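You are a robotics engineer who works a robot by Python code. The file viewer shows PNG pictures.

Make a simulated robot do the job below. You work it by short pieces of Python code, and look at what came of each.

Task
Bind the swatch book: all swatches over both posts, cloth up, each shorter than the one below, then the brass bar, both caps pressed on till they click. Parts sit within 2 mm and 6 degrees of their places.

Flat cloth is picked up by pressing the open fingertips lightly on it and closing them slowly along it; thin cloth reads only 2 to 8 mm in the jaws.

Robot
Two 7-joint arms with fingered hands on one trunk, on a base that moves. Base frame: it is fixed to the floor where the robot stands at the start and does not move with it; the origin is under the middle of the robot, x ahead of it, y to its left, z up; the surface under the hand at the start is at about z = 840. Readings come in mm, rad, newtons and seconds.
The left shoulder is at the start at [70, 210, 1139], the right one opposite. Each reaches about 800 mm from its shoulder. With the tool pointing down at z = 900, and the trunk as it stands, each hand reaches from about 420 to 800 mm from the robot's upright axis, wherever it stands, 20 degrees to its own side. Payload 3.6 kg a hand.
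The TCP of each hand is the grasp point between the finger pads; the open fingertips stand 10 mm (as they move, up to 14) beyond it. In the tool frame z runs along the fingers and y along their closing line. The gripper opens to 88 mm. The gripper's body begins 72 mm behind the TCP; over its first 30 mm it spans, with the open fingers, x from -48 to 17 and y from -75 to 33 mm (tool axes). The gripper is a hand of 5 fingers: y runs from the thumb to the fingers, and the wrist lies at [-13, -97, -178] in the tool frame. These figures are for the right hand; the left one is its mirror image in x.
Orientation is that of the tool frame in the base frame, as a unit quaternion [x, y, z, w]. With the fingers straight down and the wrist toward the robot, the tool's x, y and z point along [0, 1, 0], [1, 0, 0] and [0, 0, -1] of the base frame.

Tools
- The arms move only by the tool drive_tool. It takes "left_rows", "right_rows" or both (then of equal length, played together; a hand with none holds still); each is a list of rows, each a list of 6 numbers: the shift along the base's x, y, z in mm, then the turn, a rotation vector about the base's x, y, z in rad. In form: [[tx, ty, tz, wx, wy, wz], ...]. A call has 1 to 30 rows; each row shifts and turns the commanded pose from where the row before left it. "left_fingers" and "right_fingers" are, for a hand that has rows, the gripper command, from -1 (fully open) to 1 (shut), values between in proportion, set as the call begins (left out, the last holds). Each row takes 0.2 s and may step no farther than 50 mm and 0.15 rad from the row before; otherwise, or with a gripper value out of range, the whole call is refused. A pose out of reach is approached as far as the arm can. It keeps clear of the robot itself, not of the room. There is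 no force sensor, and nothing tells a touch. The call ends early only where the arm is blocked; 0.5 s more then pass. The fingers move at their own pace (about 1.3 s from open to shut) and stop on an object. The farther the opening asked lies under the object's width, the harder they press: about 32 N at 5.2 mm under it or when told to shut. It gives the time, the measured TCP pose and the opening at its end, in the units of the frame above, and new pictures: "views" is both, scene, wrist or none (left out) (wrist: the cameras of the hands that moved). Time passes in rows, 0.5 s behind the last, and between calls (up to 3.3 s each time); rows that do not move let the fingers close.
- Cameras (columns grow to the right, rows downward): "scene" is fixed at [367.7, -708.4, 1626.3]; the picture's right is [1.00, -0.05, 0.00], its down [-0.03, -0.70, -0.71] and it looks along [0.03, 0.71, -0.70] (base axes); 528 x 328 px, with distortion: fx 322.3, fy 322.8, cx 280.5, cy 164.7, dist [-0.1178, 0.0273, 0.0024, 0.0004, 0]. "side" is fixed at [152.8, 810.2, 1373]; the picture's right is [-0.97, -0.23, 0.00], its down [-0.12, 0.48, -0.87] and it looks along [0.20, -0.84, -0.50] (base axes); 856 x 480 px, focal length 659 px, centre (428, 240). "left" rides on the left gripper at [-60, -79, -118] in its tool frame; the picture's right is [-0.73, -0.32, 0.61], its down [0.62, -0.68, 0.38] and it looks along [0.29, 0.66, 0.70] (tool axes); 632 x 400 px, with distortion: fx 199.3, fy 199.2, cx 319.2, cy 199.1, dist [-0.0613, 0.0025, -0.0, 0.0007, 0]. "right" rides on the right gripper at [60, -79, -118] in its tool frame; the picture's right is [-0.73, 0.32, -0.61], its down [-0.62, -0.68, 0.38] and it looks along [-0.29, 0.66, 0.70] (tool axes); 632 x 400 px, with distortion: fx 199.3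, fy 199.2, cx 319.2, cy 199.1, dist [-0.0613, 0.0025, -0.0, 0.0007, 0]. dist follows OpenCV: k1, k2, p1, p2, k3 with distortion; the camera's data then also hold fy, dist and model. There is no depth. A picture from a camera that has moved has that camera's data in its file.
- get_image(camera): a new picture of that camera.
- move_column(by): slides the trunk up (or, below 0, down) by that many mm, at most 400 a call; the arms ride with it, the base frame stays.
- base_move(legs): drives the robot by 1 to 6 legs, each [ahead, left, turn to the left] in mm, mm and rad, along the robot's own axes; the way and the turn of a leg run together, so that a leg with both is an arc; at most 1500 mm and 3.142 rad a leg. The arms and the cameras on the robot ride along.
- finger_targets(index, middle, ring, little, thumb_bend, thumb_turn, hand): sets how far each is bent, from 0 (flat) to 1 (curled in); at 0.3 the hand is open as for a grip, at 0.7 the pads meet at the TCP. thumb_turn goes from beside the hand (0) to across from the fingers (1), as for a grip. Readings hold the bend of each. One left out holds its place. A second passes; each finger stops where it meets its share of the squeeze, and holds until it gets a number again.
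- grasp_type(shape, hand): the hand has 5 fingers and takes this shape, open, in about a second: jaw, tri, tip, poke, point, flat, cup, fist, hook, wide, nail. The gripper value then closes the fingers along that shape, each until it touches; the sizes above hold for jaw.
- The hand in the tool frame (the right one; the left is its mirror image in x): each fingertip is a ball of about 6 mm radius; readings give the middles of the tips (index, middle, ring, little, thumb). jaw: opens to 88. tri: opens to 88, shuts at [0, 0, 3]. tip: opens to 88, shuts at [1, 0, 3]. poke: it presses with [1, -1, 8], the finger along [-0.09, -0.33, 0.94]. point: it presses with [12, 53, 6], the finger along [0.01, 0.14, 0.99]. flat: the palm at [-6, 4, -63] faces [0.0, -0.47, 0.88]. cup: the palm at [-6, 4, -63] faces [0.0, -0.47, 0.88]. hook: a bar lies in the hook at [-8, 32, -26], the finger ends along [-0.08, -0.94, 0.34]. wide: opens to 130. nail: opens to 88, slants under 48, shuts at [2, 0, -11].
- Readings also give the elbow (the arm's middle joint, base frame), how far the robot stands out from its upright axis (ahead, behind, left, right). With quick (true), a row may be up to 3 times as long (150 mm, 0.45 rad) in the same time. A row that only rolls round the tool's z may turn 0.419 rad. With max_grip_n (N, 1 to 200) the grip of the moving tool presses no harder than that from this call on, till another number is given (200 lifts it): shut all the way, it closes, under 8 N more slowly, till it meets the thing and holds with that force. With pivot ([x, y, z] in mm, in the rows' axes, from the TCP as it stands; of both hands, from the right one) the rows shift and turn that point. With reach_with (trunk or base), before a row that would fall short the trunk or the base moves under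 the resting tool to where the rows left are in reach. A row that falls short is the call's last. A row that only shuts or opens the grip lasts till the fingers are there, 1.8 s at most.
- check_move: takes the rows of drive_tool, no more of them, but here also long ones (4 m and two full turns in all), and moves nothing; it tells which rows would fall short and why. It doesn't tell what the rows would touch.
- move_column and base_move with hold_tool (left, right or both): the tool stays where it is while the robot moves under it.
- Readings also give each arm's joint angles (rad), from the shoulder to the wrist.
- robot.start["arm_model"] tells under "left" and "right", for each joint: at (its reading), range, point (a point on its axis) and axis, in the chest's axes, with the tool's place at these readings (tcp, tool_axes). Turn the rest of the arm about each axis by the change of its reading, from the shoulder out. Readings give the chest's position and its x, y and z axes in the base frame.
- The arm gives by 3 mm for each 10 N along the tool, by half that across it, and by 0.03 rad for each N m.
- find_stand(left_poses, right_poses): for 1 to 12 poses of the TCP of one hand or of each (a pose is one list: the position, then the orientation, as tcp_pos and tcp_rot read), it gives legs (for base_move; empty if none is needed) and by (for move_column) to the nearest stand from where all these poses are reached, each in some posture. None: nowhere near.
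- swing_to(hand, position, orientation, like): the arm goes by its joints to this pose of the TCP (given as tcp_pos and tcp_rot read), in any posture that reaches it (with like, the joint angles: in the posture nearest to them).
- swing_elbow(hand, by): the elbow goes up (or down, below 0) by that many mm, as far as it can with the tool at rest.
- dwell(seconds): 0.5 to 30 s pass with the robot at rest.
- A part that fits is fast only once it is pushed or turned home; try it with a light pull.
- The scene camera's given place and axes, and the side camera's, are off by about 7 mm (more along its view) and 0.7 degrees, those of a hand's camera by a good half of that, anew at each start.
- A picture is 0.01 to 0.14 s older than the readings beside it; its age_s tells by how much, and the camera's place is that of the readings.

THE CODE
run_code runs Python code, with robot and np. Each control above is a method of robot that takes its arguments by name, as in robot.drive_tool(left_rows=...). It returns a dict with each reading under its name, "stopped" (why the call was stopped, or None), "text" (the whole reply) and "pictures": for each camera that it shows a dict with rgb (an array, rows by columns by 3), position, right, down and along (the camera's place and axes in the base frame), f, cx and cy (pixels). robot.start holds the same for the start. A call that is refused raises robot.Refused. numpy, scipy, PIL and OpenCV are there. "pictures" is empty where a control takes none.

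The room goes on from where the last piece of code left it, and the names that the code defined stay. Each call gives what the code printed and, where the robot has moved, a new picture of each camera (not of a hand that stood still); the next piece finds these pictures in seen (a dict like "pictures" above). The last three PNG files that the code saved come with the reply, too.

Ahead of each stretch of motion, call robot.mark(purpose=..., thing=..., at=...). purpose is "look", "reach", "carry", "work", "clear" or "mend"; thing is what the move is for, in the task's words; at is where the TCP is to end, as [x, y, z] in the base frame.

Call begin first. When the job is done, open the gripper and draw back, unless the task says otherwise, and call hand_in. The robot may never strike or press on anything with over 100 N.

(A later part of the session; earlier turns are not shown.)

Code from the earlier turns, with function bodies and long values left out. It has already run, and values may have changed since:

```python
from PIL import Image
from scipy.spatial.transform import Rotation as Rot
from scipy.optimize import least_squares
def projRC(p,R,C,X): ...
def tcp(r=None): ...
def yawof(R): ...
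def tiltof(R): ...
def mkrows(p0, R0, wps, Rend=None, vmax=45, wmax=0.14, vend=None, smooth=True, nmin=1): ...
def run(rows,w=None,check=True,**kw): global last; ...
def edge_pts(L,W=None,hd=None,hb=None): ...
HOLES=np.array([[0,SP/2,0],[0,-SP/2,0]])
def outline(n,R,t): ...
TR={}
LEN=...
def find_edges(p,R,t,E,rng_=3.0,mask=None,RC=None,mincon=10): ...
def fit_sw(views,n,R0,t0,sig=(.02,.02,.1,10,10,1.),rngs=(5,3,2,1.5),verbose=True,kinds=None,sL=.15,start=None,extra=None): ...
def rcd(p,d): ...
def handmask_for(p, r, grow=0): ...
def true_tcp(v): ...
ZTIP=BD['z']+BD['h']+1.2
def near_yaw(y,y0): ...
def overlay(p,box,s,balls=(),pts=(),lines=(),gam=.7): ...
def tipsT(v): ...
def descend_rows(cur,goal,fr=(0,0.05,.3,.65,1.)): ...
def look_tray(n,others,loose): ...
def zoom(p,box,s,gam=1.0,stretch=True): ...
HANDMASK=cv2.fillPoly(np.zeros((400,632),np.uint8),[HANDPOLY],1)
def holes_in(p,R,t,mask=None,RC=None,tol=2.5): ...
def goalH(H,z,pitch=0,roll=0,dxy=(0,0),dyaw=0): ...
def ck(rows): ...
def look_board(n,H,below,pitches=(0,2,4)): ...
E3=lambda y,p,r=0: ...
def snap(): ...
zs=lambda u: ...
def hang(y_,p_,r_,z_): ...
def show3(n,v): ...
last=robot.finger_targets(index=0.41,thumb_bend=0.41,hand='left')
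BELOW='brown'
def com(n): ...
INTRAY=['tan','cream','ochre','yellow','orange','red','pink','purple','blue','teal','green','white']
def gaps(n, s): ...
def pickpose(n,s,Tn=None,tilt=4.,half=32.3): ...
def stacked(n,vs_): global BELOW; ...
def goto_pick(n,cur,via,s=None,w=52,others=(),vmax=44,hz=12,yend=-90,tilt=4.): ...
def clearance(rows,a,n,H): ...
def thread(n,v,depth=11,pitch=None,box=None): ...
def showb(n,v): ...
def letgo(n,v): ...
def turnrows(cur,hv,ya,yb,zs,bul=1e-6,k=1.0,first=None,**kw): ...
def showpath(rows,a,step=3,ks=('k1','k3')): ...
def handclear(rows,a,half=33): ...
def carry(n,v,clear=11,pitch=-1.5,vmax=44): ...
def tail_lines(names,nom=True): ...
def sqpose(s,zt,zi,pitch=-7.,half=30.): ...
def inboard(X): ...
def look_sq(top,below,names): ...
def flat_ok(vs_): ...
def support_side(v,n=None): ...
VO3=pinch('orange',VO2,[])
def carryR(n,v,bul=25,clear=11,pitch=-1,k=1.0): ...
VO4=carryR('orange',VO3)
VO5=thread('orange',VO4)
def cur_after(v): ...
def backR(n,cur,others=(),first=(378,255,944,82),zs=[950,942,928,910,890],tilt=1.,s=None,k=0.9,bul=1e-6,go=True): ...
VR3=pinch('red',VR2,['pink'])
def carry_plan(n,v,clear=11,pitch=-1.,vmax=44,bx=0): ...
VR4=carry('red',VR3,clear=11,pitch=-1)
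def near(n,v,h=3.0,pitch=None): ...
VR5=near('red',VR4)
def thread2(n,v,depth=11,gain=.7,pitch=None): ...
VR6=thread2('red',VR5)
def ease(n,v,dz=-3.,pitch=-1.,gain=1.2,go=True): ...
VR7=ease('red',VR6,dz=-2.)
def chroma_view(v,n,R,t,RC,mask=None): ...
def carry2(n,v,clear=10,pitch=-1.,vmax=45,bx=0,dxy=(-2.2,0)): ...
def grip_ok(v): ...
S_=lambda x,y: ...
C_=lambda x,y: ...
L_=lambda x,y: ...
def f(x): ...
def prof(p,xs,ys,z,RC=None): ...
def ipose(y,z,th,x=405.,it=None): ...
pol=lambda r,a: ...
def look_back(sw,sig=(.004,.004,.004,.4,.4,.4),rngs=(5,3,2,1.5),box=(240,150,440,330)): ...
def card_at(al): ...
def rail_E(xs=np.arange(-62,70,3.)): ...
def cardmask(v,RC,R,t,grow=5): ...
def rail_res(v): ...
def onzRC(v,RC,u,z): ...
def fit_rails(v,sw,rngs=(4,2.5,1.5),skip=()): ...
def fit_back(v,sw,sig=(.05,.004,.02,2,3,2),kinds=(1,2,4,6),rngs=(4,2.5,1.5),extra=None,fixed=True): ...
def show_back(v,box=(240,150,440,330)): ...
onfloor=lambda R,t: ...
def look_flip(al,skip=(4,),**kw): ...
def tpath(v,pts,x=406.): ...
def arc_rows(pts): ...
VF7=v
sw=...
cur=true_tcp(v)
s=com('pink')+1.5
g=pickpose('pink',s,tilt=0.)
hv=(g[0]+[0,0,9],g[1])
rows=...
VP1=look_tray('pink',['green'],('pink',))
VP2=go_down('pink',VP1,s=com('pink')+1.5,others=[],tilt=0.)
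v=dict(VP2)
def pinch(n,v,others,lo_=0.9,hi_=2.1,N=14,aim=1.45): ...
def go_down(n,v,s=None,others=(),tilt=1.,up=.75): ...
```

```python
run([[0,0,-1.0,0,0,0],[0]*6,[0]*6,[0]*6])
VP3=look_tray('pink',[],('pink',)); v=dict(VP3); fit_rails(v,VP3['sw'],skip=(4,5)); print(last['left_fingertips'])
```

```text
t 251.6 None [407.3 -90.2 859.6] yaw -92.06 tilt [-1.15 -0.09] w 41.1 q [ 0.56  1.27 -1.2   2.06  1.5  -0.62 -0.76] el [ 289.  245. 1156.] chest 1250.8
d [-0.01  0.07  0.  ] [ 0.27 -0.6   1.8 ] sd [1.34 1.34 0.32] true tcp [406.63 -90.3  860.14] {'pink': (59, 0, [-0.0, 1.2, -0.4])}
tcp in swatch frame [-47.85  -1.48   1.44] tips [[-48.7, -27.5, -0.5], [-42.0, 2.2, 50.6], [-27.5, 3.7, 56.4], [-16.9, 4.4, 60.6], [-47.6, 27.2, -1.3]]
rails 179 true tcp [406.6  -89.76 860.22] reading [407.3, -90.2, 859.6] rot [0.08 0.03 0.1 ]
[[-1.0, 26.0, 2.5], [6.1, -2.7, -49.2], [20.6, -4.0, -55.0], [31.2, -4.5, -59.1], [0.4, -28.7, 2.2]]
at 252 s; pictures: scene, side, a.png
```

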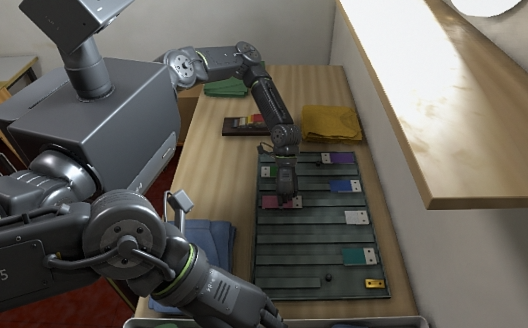

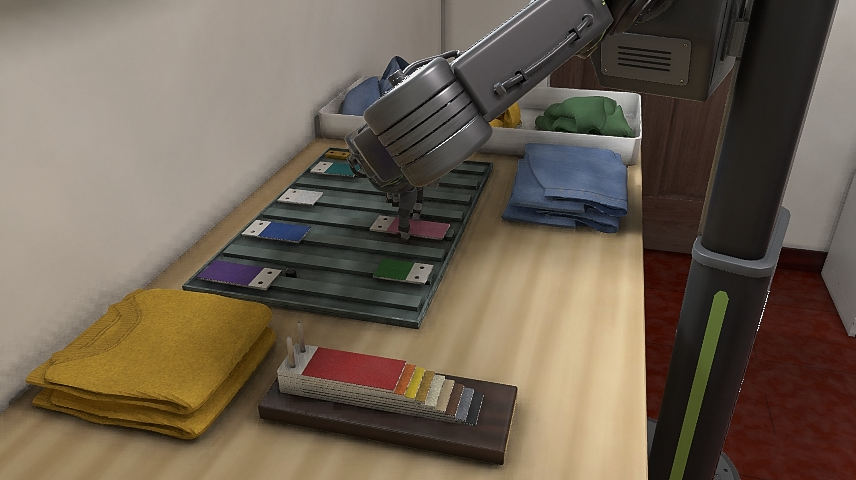

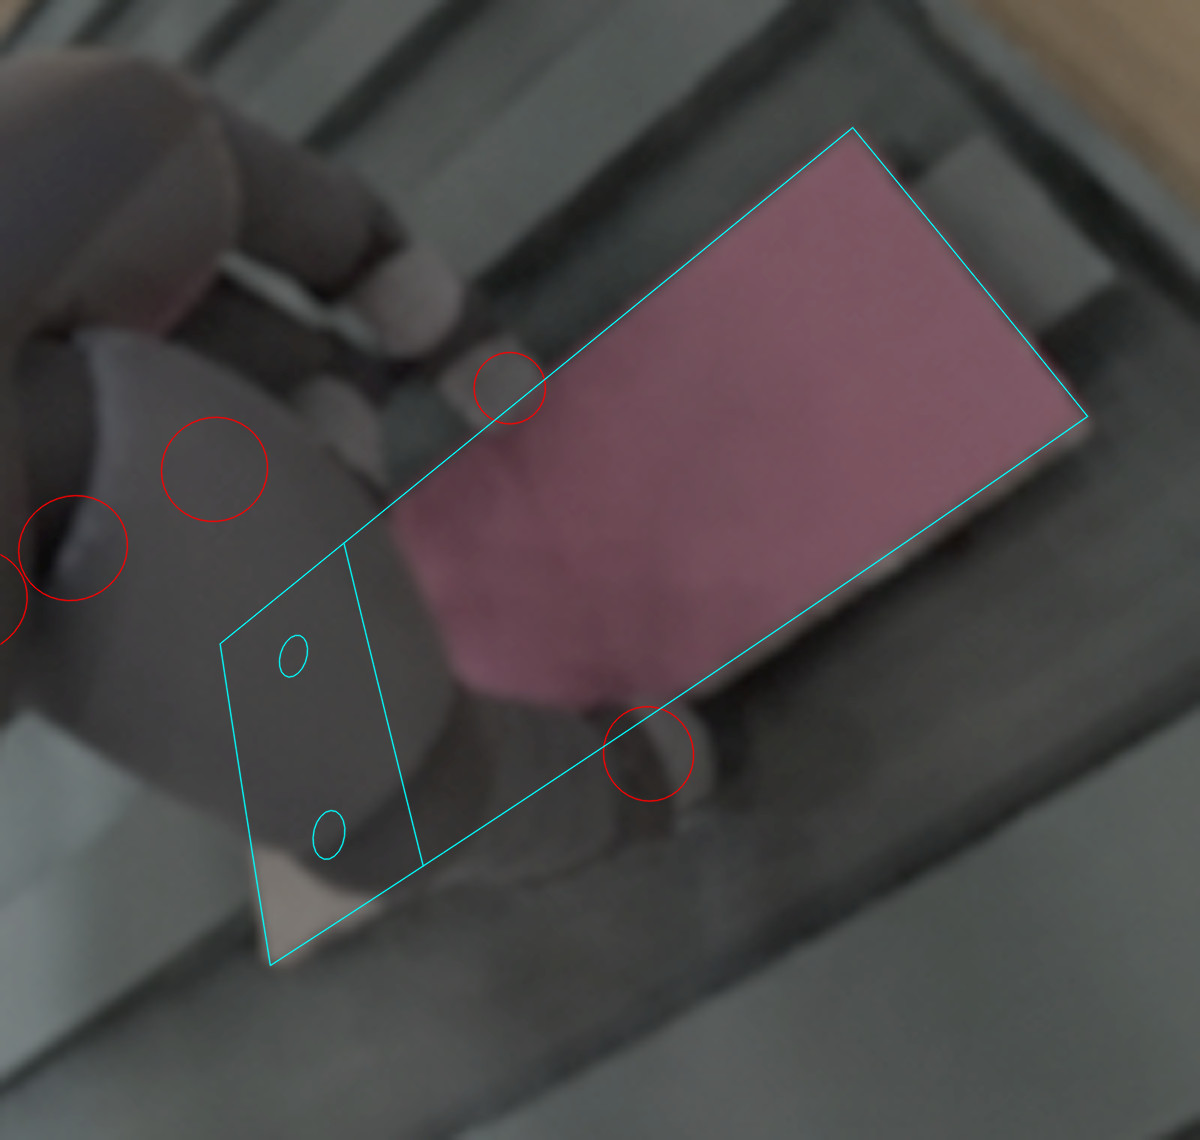

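```python
g=goalH(VP3['H'],ZTIP+13,pitch=-1)
robot.mark(purpose='carry',thing='pink swatch',at=[float(x) for x in g[0]])
run([[0,0,5,0,0,0],[0,1,9,0,0,0],[0,2,6,0,0,0]])
def look_inhand(n,H):
    v=snap(); fit_rails(v,(lambda p,R:(R@H[0],R@H[1]+p))(*tcp()),skip=()) ; p,R=true_tcp(v); Rs=R@H[0]; ts=R@H[1]+p
    q=chroma_view(v,n,Rs,ts,rcd(v,v['d']),HANDMASK)
    vw=[(q,HANDMASK,rcd(v,v['d'])),(v['vs'],handmask_for(v['vs'],last),None),(v['vc'],handmask_for(v['vc'],last),None)]
    Rs,ts=fit_sw(vw,n,Rs,ts,sig=(.04,.04,.03,2,2,2),rngs=(3,2,1.5)); v['sw']=(Rs,ts); v['H']=(R.T@Rs,R.T@(ts-p))
    print('tcp in card',(p-ts)@Rs,'tips',((tipsT(v)-ts)@Rs)[[0,4]].round(1).tolist(),last['left_gripper_width'])
    Image.fromarray(overlay(v,(230,150,430,340),6,[(X,5) for X in tipsT(v)[[0,4]]],lines=outline(n,Rs,ts))).save('a.png'); return v
VP3b=look_inhand('pink',VP3['H'])
Image.fromarray(np.hstack([zoom(v_,(255,160,425,320),5,.8,False) for v_ in (VP3,VP3b)])).save('b.png')
```

```text
t 252.7 None [406.9 -86.5 877.8] yaw -92.06 tilt [-1.15 -0.09] w 41.1 q [ 0.58  1.31 -1.17  2.1   1.52 -0.65 -0.74] el [ 289.  249. 1170.] chest 1250.8
rails 168 true tcp [406.2  -86.72 879.46] reading [406.9, -86.5, 877.8] rot [0.02 0.02 0.13]
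pink t [453.49 -88.23 876.73] yaw -2.96 head up -0.57 roll -0.01 sd [0.41 0.23 0.29 0.15 0.42 0.26] n [(52, 0), (115, 2), (91, 0)] med 0.17
tcp in card [-47.33  -0.93   2.27] tips [[-47.9, -27.0, 0.3], [-47.3, 27.7, -0.5]] 41.1
at 253 s; pictures: scene, left, side, a.png, b.png
```

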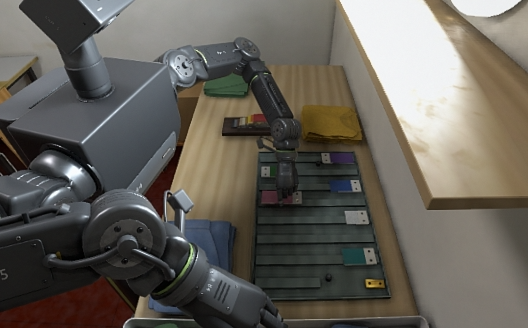

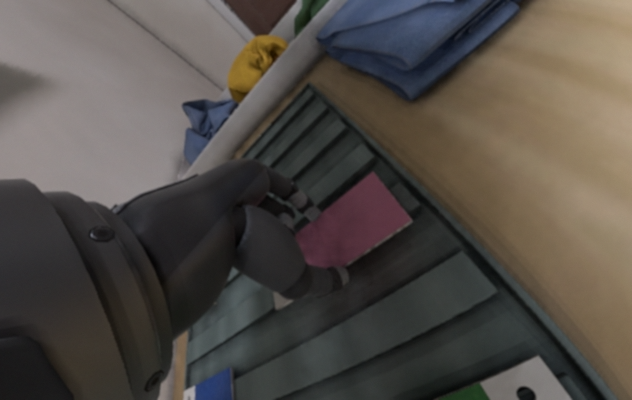

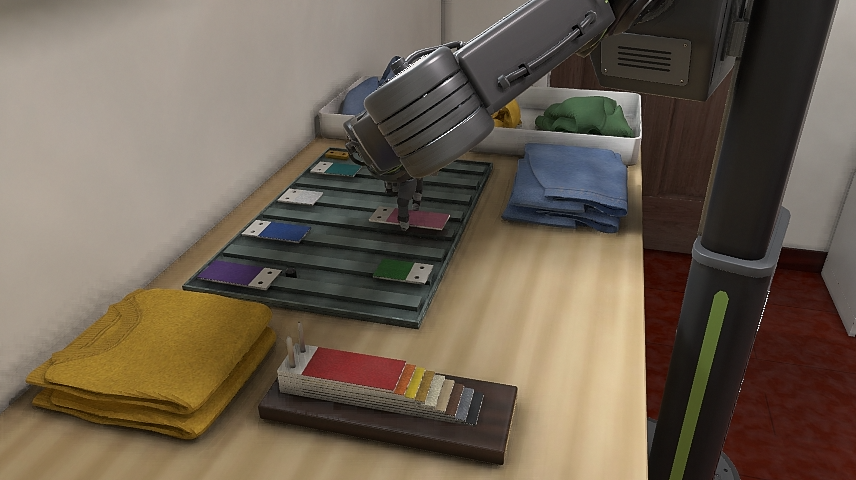

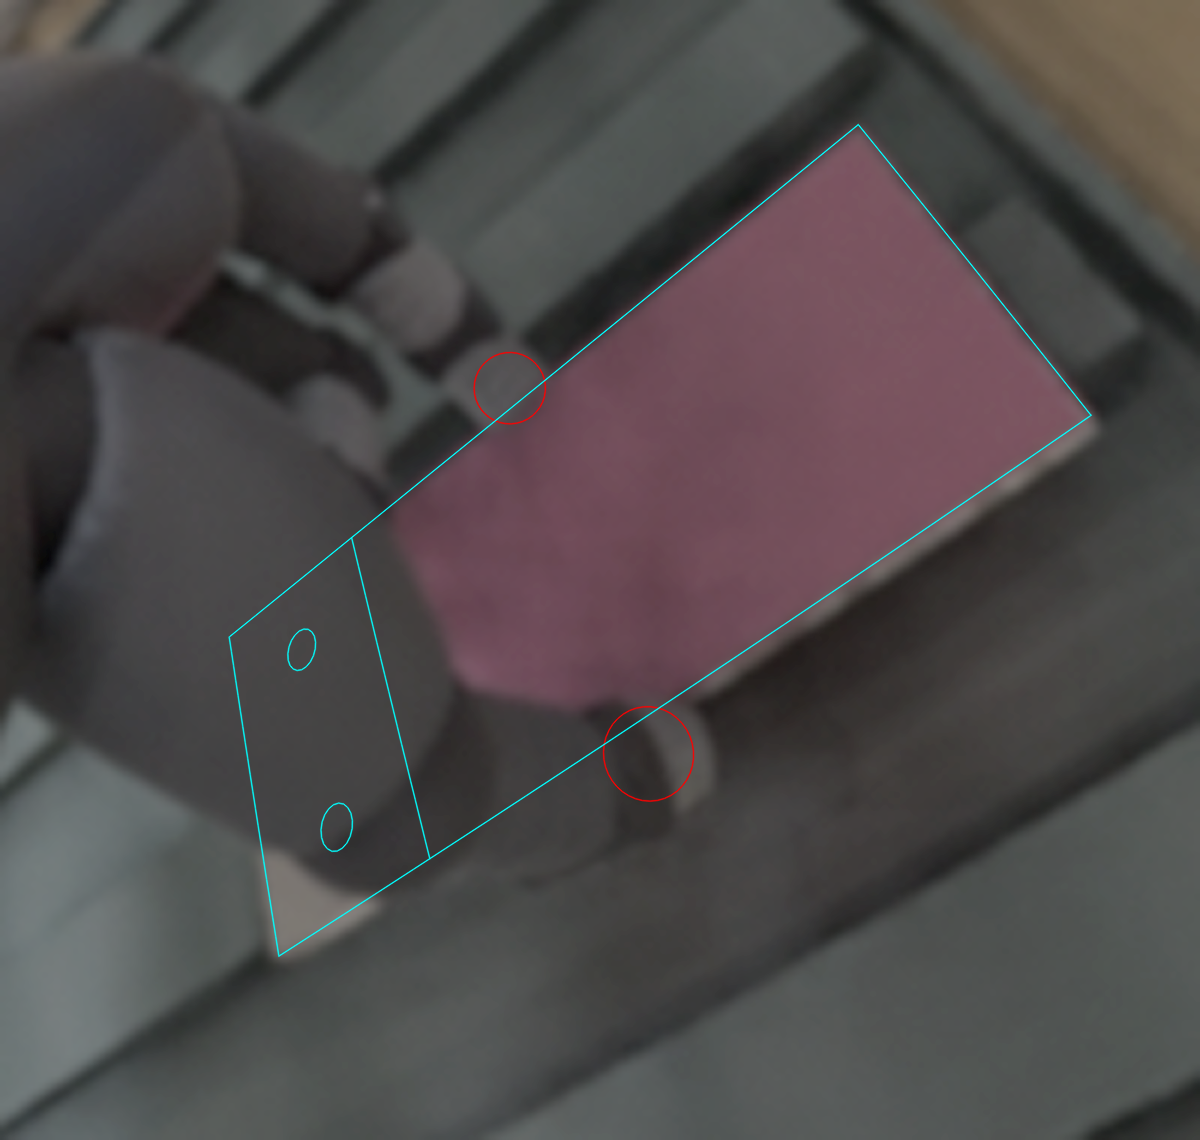

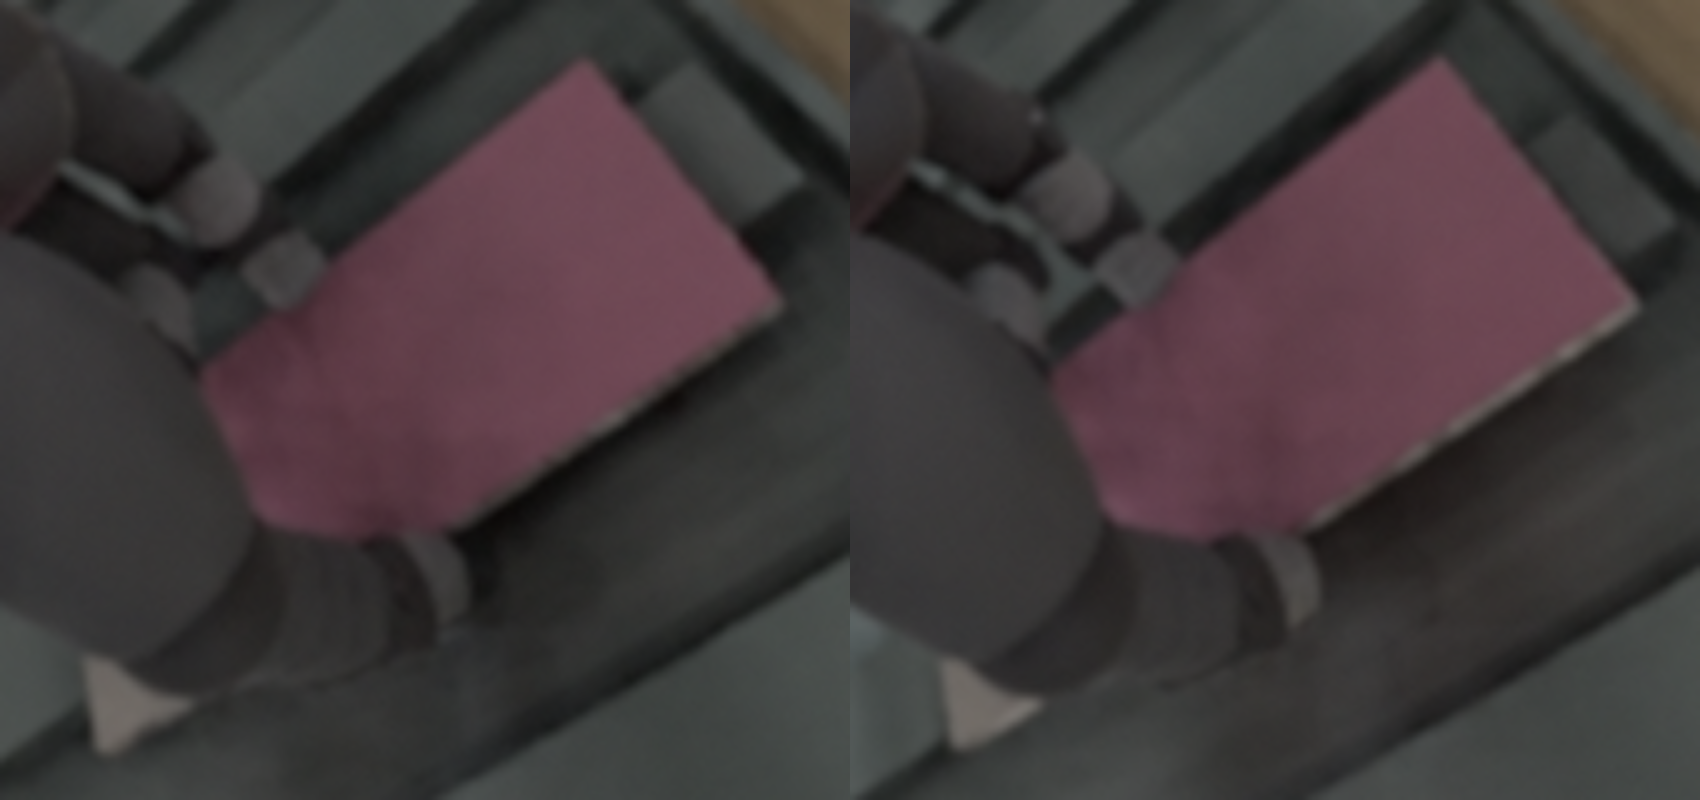

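```python
def inhand_fit(n,v,H,sig=(.05,.05,.05,3,3,3)):
    p,R=true_tcp(v); RC=rcd(v,v['d']); R0=R@H[0]; t0=R@H[1]+p; x=np.zeros(6); sig=np.array(sig)
    pose=lambda x:(Rot.from_rotvec(x[:3]).as_matrix()@R0,p+Rot.from_rotvec(x[:3]).as_matrix()@(t0-p)+x[3:])
    for rg in (3,2,1.5,1.5):
        Rs,ts=pose(x); E=edge_pts(LEN[n]); q=chroma_view(v,n,Rs,ts,RC,HANDMASK); cl=np.isin(E[:,4],(0,1,4))
        uv,nn,con,nr=find_edges(v,Rs,ts,E,rg,HANDMASK,RC,12)
        if q is not None:
            u2,_,c2,_=find_edges(q,Rs,ts,E,rg,HANDMASK,RC,8); uv[cl]=u2[cl]
        ok=np.isfinite(uv[:,0])&~(nr&~cl&(E[:,4]!=3)); X=np.c_[E[ok,:2],np.zeros(ok.sum())]; hs=holes_in(v,Rs,ts,HANDMASK,RC,rg)
        def f(x):
            Rs,ts=pose(x); r=((projRC(v,*RC,X@Rs.T+ts)-uv[ok])*nn[ok]).sum(1)/.25
            r=np.concatenate([r]+[(projRC(v,*RC,Rs@HOLES[i]+ts)-u)/.15 for i,u in hs]); return np.r_[x/sig,np.sign(r)*np.sqrt(np.log1p(r**2))]
        so=least_squares(f,x,x_scale=sig); x=so.x
    Rs,ts=pose(x); sd=np.sqrt(np.diag(np.linalg.inv(so.jac.T@so.jac))); TN=np.array([[0,27,3.1],[0,-27.8,2.3]])@R.T+p
    print(n,ok.sum(),'tcp in card',((p-ts)@Rs).round(2),'nominal tips z',((TN-ts)@Rs)[:,2].round(2),'pitch %.1f'%np.degrees(np.arcsin(R[:,0]@Rs[:,2])),'sd',np.r_[np.degrees(sd[:3]),sd[3:]].round(2)); return (R.T@Rs,R.T@(ts-p))
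for nm,vv in (('pink',VP3),('pink',VP3b),('red',VR3),('red',VR4),('red',VR5),('red',VR6),('red',VR7),('orange',VO3),('orange',VO4),('orange',VO5)): inhand_fit(nm,vv,vv['H'])
```

```text
pink 55 tcp in card [-47.81  -1.51   1.21] nominal tips z [-1.52 -1.46] pitch -0.2 sd [0.41 0.36 0.17 0.04 0.24 0.29]
pink 55 tcp in card [-47.46  -1.56   1.57] nominal tips z [-1.1  -1.17] pitch 0.8 sd [0.41 0.35 0.17 0.04 0.25 0.3 ]
red 62 tcp in card [-53.37  -0.35   0.65] nominal tips z [-2.03 -2.08] pitch -0.5 sd [0.41 0.35 0.17 0.05 0.23 0.29]
red 58 tcp in card [-54.16   0.     1.63] nominal tips z [-0.47 -1.69] pitch -0.7 sd [0.44 0.43 0.24 0.08 0.28 0.33]
red 57 tcp in card [-53.67  -0.3    1.57] nominal tips z [-0.52 -1.76] pitch -0.2 sd [0.46 0.44 0.27 0.08 0.28 0.34]
red 54 tcp in card [-53.66  -0.37   1.65] nominal tips z [-0.51 -1.58] pitch -5.5 sd [0.48 0.53 0.3  0.17 0.23 0.31]
red 53 tcp in card [-53.38  -0.56   1.36] nominal tips z [-0.62 -2.09] pitch -2.2 sd [0.5  0.54 0.35 0.15 0.27 0.35]
orange 87 tcp in card [-58.7    0.64   1.37] nominal tips z [-1.51 -1.15] pitch -1.4 sd [0.21 0.11 0.07 0.03 0.08 0.11]
orange 86 tcp in card [-58.8    0.6    1.82] nominal tips z [-0.39 -1.39] pitch -1.9 sd [0.25 0.12 0.08 0.03 0.09 0.11]
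orange 84 tcp in card [-58.9    0.83   1.6 ] nominal tips z [-0.81 -1.41] pitch -2.0 sd [0.25 0.11 0.08 0.03 0.08 0.1 ]
at 253 s; pictures: none, as the robot has not moved
```

```python
n='pink'; H=inhand_fit(n,VP3b,VP3b['H']); cur=true_tcp(VP3b); g=goalH(H,ZTIP+3+10,pitch=-1,dxy=(-1.5,0)); a=cur[0]; b=g[0]; y0=yawof(cur[1]); y1=near_yaw(yawof(g[1]),-90)
rows=mkrows(a,cur[1],[(a[0]+2,a[1]+60,920,y0),(404,185,b[2]+4,y1),(388,275,b[2]+3,y1),(*b,y1)],Rend=g[1],vmax=45)
cl=clearance(rows,cur,n,H); c=ck(rows+[[0,0,-30,0,0,0]]); print(b,y1,np.degrees(tiltof(g[1])),len(rows),cl,c); assert cl[0]>7 and c=='OK'
INTRAY.remove(n); run(rows)
VP4=look_board(n,H,BELOW,pitches=(-6,-3,0,3)); showb(n,VP4)
```

```text
pink 55 tcp in card [-47.46  -1.56   1.57] nominal tips z [-1.1  -1.17] pitch 0.8 sd [0.41 0.35 0.17 0.04 0.25 0.3 ]
[384.63 294.36 950.33] -90.42066347606465 [-0.89  0.24 -0.  ] 11 (10.0, array([385., 294., 950.])) OK
t 256.2 None [386.6 292.1 950.4] yaw -90.46 tilt [-1.03  0.46] w 41.1 q [ 0.75  1.89 -1.53  1.42  2.67 -1.23 -2.23] el [ 188.  296. 1301.] chest 1247.7
pink score 144 (start -6) t [435.02 290.28 947.62] yaw -1.15 head up -1.35 roll 0.98 d [-0.08 -0.07  0.02] [ 0.86 -2.    1.1 ]
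   tcp in swatch frame [-48.32  -1.72   2.23] pitch in hand 0.98 tips [[-47.5, -27.2, 0.4], [-43.1, 2.7, 51.4], [-28.7, 4.3, 57.4], [-18.2, 5.0, 61.7], [-48.1, 26.9, -0.9]]
   off aim [ 1.44 -4.6 ] height of underside over tips 9.7 yaw err 0.09
at 256 s; pictures: scene, left, side, a.png
```

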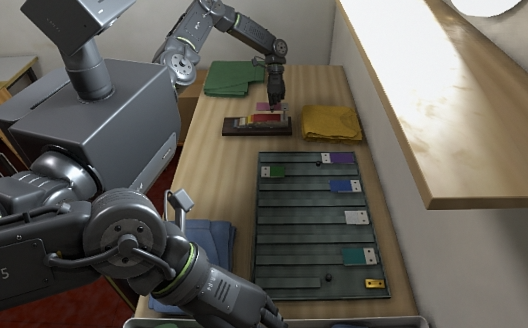

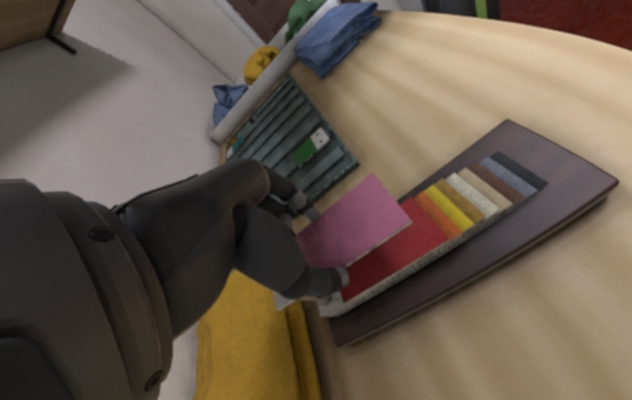

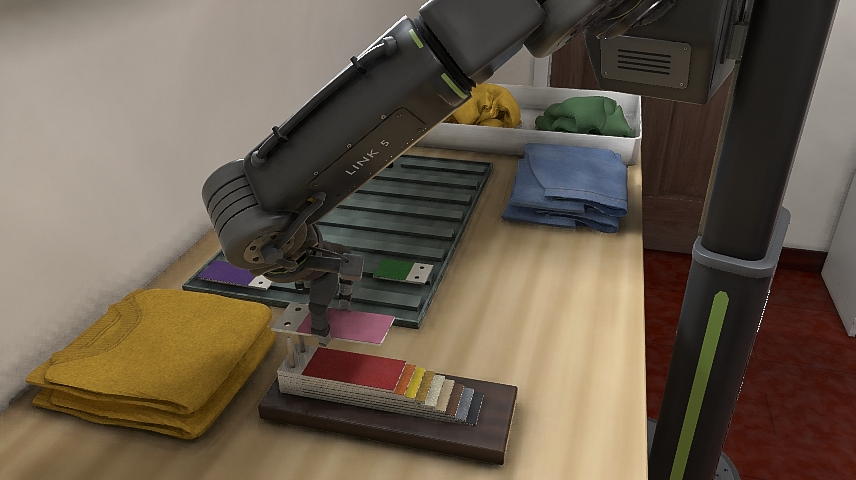

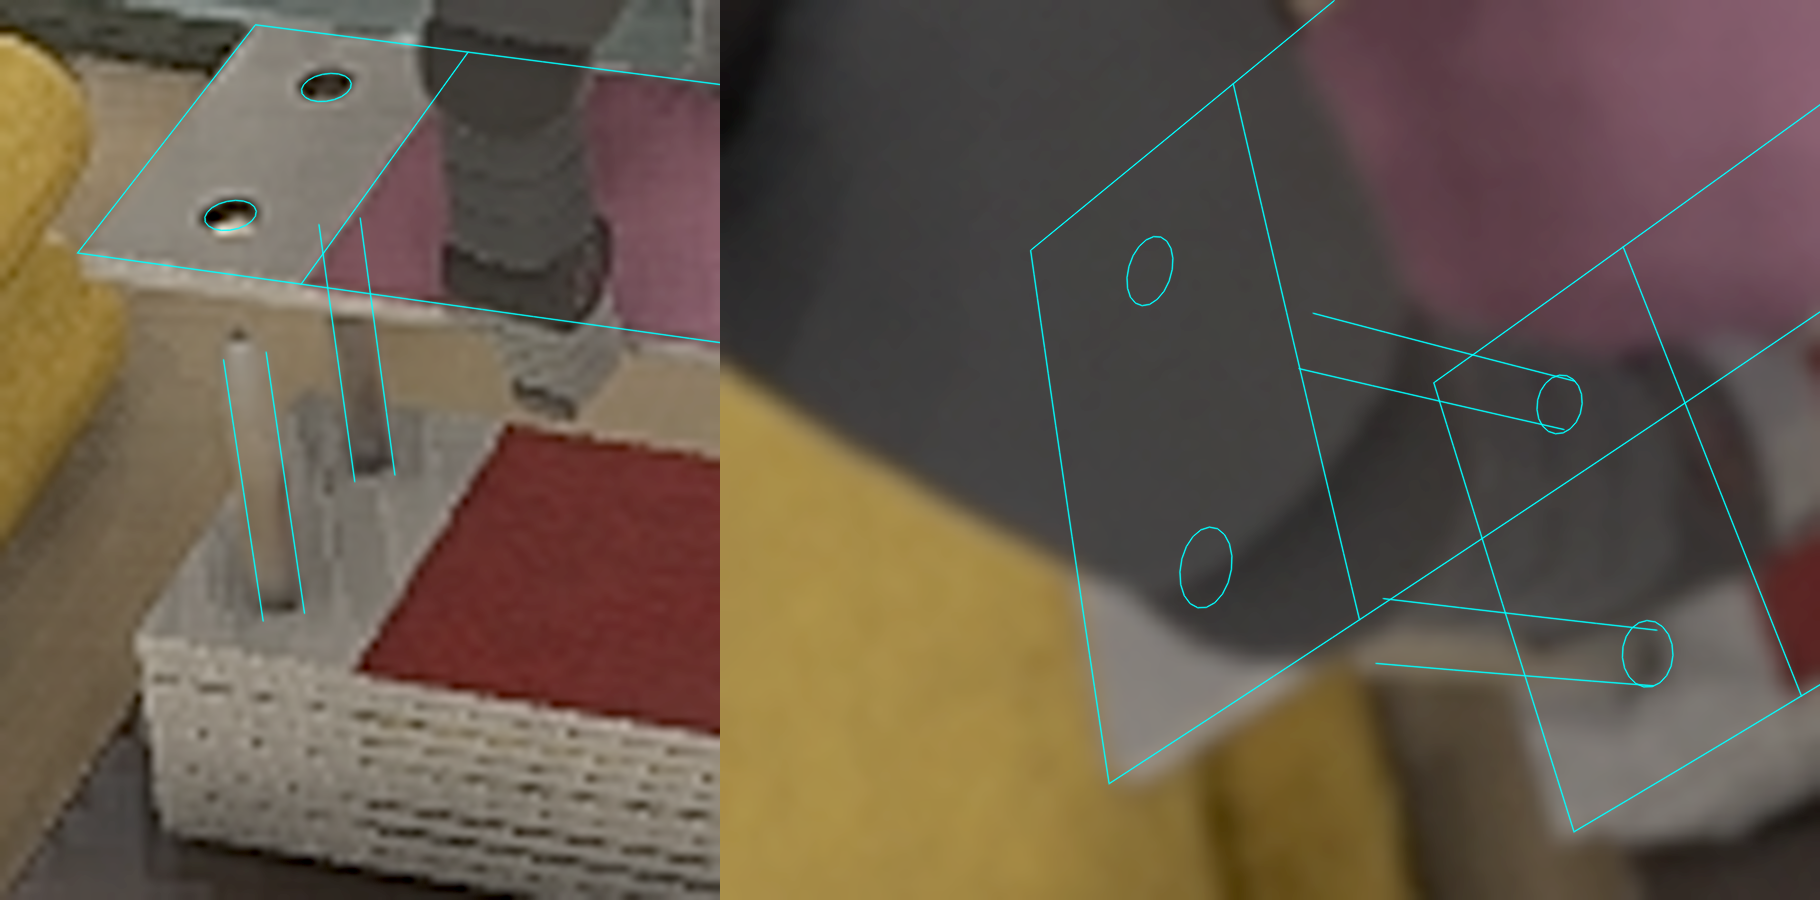

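```python
inhand_fit('pink',VP4,VP4['H'])
VP5=near('pink',VP4,h=2.5)
_=inhand_fit('pink',VP5,VP5['H'])
```

```text
pink 57 tcp in card [-48.27  -1.1    2.96] nominal tips z [ 0.69 -0.2 ] pitch 0.1 sd [0.45 0.45 0.25 0.05 0.26 0.33]
move [-1.44  4.67 -7.19] [-0.    0.   -0.09]
t 257.1 None [384.6 296.9 942.8] yaw -90.46 tilt [-1.26  0.46] w 40.8 q [ 0.75  1.88 -1.56  1.39  2.69 -1.23 -2.26] el [ 184.  294. 1297.] chest 1247.7
pink score 135 (start 3) t [432.79 296.23 940.04] yaw -1.33 head up -1.31 roll -0.42 d [ 0.08 -0.11 -0.02] [ 1.3  -2.78  1.82]
   tcp in swatch frame [-48.26  -2.79   1.62] pitch in hand 0.95 tips [[-47.3, -28.2, -0.8], [-43.0, 0.4, 50.9], [-28.6, 1.9, 56.9], [-18.1, 2.6, 61.2], [-48.0, 25.7, -1.5]]
   off aim [-0.8   1.32] height of underside over tips 2.1 yaw err -0.10
pink 57 tcp in card [-48.16  -1.01   3.24] nominal tips z [0.72 0.35] pitch -0.7 sd [0.37 0.38 0.2  0.05 0.24 0.28]
at 257 s; pictures: scene, left, side, a.png
```

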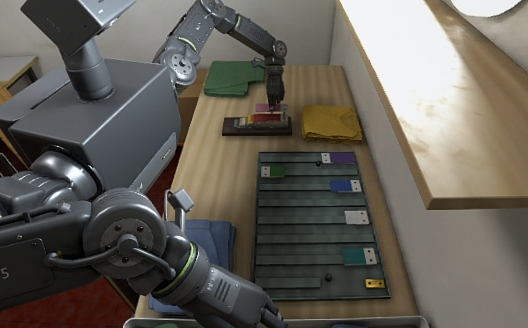

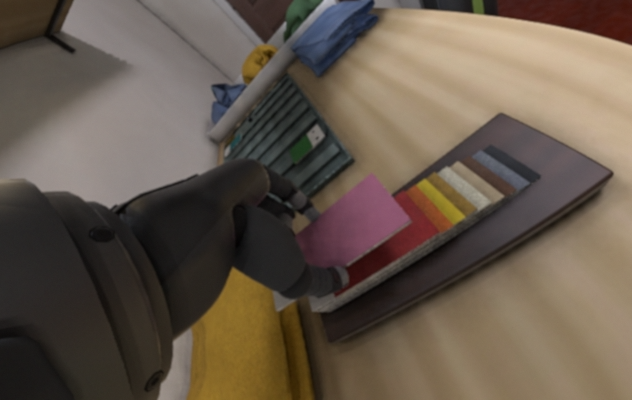

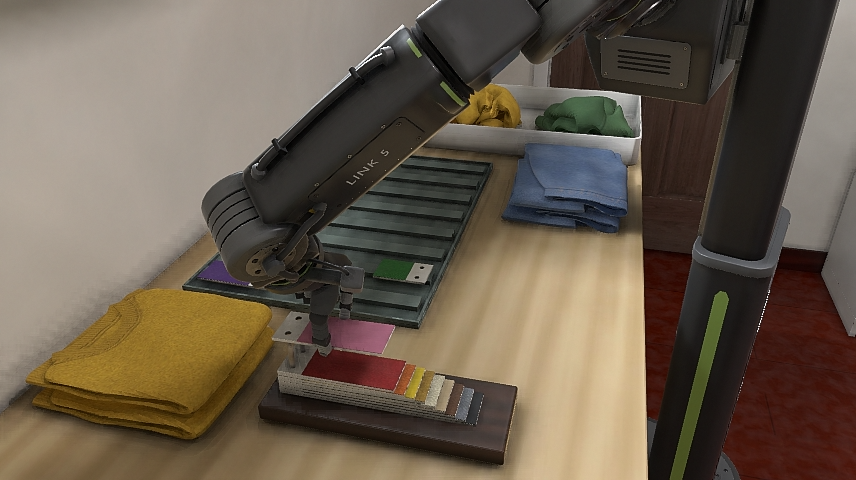

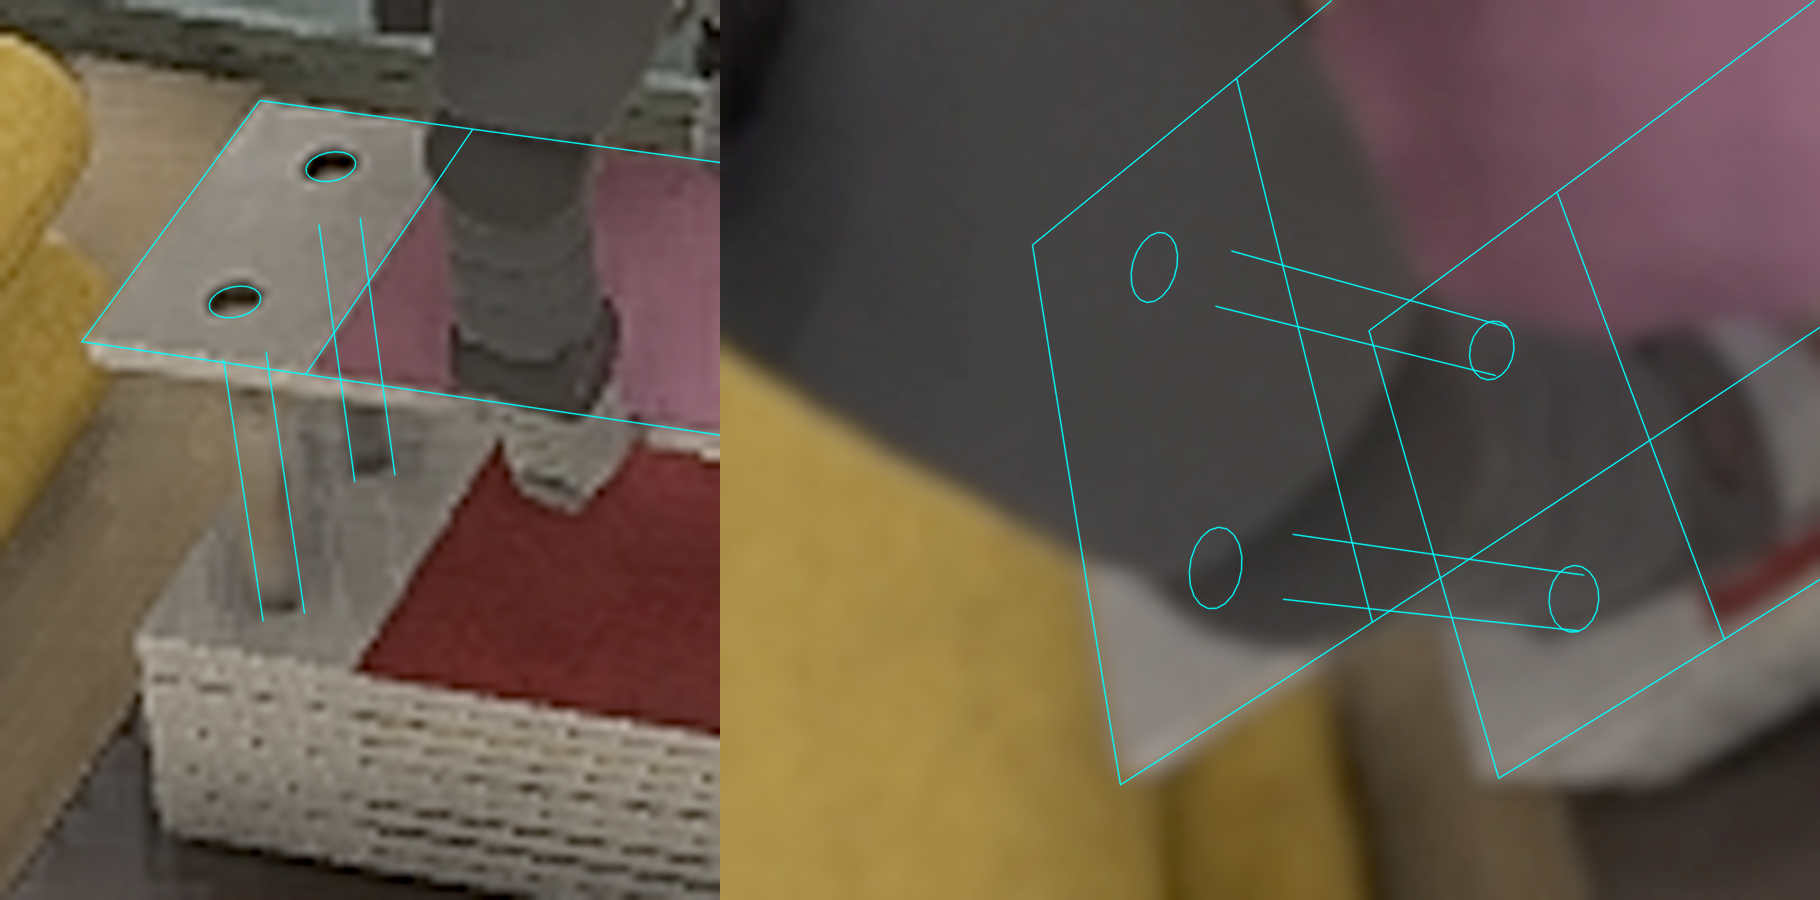

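```python
H=VP5['H']
run([[0.9,-0.3,-1.2,0,0,0],[0.1,0,-3,0,0,0],[0,0,-4.5,0,0,0],[0,0,-4.5,0,0,0]])
VP6=look_board('pink',H,BELOW,pitches=(0,3,6,9)); showb('pink',VP6)
```

```text
t 258.4 None [384.  298.2 929.5] yaw -90.57 tilt [-1.03  0.46] w 40.9 q [ 0.75  1.85 -1.59  1.36  2.7  -1.21 -2.28] el [ 194.  290. 1288.] chest 1247.7
pink score 123 (start 3) t [432.62 296.29 934.94] yaw -1.76 head up 8.58 roll 0.17 d [ 0.09 -0.07 -0.09] [ 0.5  -2.73  1.05]
   tcp in swatch frame [-48.11  -2.73   1.76] pitch in hand -8.96 tips [[-47.4, -28.2, -0.7], [-34.5, 0.9, 49.4], [-19.3, 2.5, 52.8], [-8.2, 3.3, 55.2], [-48.6, 25.7, -1.6]]
   off aim [-0.71  1.38] height of underside over tips -3.0 yaw err -0.53
at 258 s; pictures: scene, left, side, a.png
```

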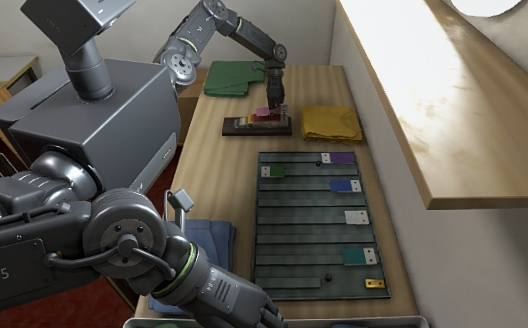

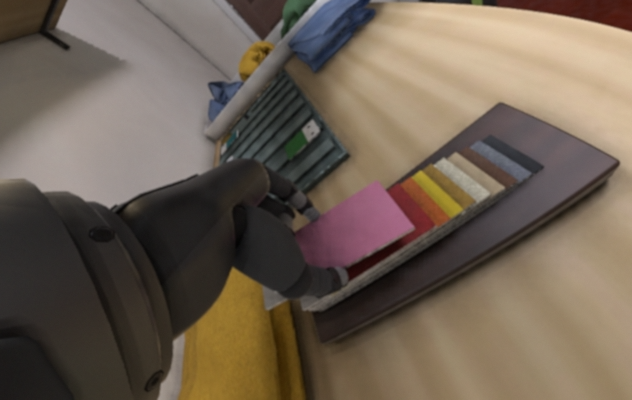

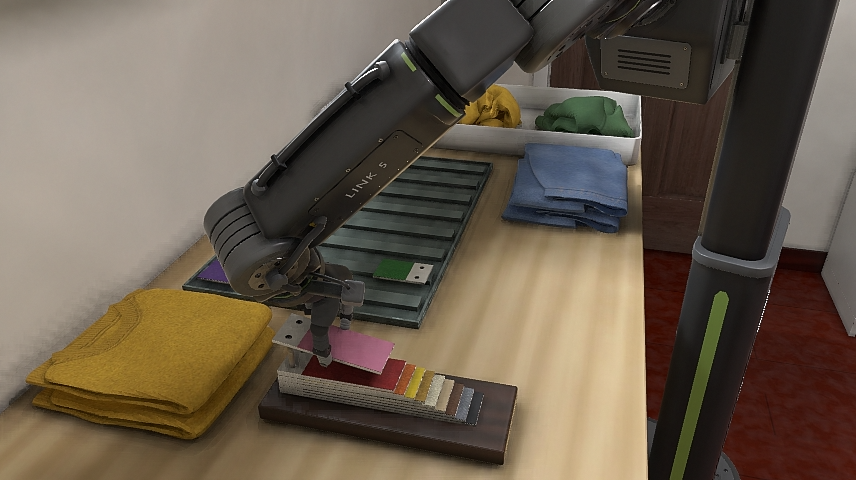

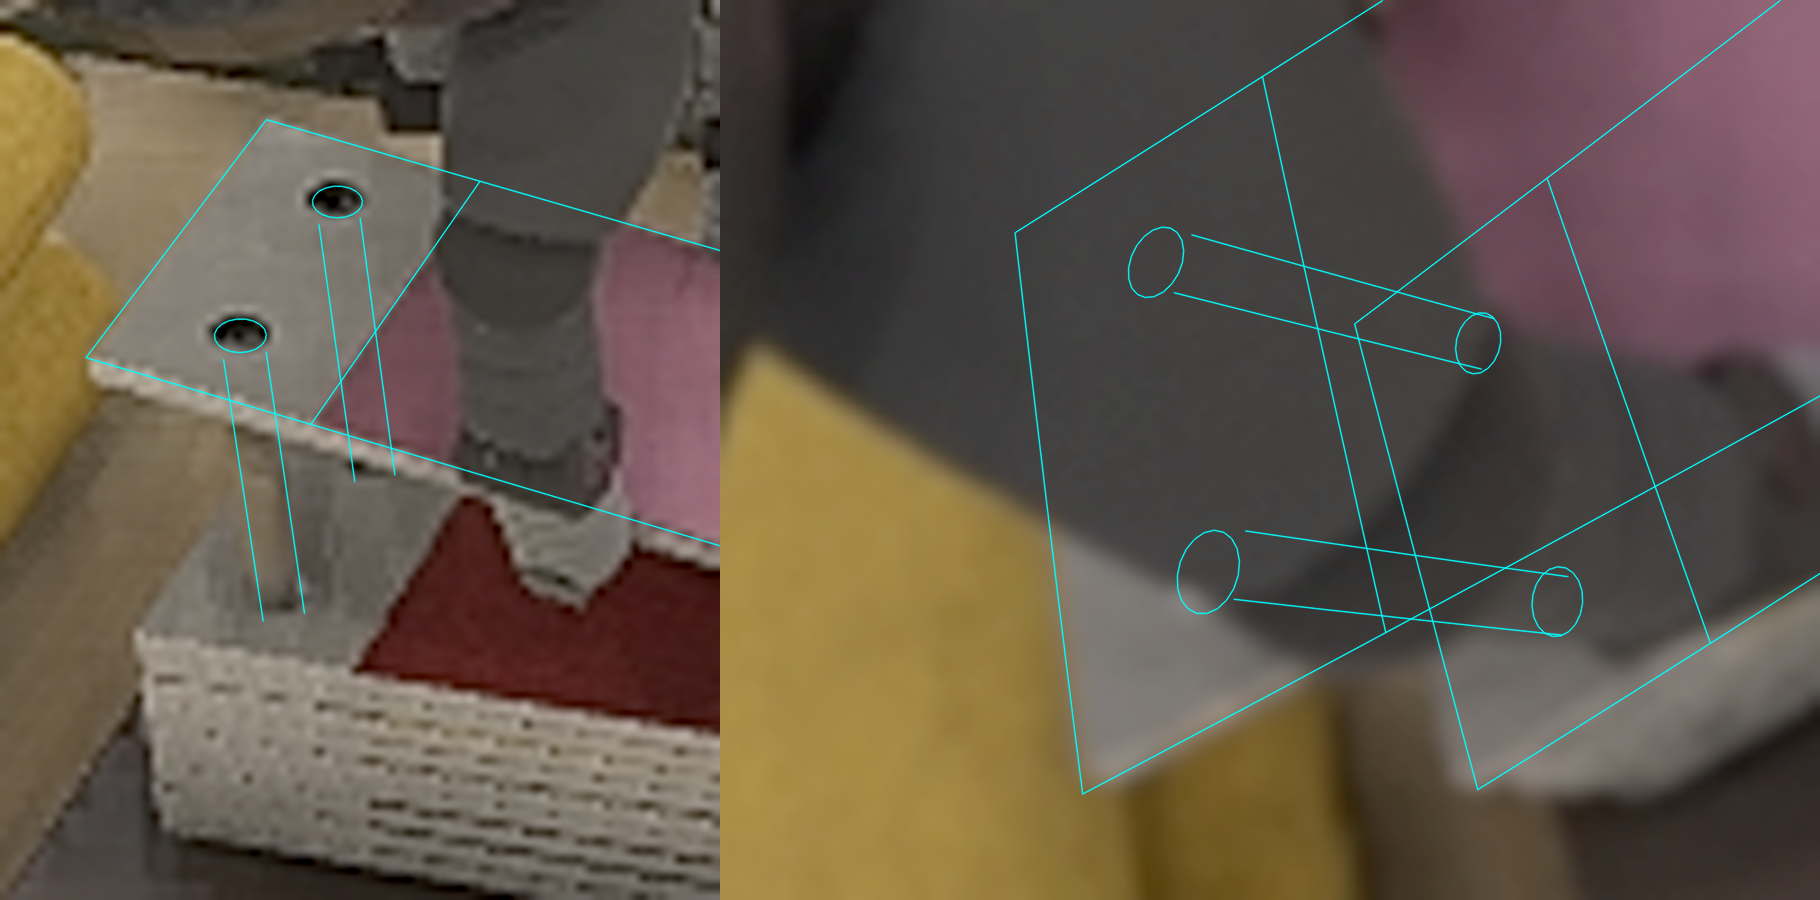

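```python
VP7=ease('pink',VP6,dz=-2.,pitch=3.,gain=1.0)
```

```text
move [ 0.56 -1.83  4.68] [0.14 5.58 0.53]
[[ 0.4  -1.28  0.    0.    0.02  0.  ]
 [ 0.17 -0.55 -0.6   0.    0.04  0.  ]
 [ 0.    0.   -1.4   0.    0.03  0.  ]]
t 259.3 None [385.3 295.9 927.4] yaw -90.00 tilt [-1.03  5.84] w 40.9 q [ 0.73  1.8  -1.54  1.32  2.65 -1.28 -2.18] el [ 201.  293. 1279.] chest 1247.7
[[0.6, 25.4, 2.7], [6.1, -2.7, -49.2], [20.6, -4.0, -55.0], [31.2, -4.5, -59.1], [-1.4, -28.7, 3.0]]
pink score 123 (start 0) t [433.01 296.93 922.99] yaw 0.37 head up -3.69 roll -0.69 d [ 0.   -0.08 -0.  ] [-0.57 -2.66  1.09]
   tcp in swatch frame [-47.79  -3.19   1.47] pitch in hand -1.85 tips [[-47.5, -28.6, -1.2], [-40.1, -0.5, 50.4], [-25.4, 0.6, 55.8], [-14.6, 1.0, 59.5], [-49.0, 25.5, -1.5]]
   off aim [-0.64  2.01] height of underside over tips -14.9 yaw err 1.60
at 259 s; pictures: scene, left, side, a.png
```

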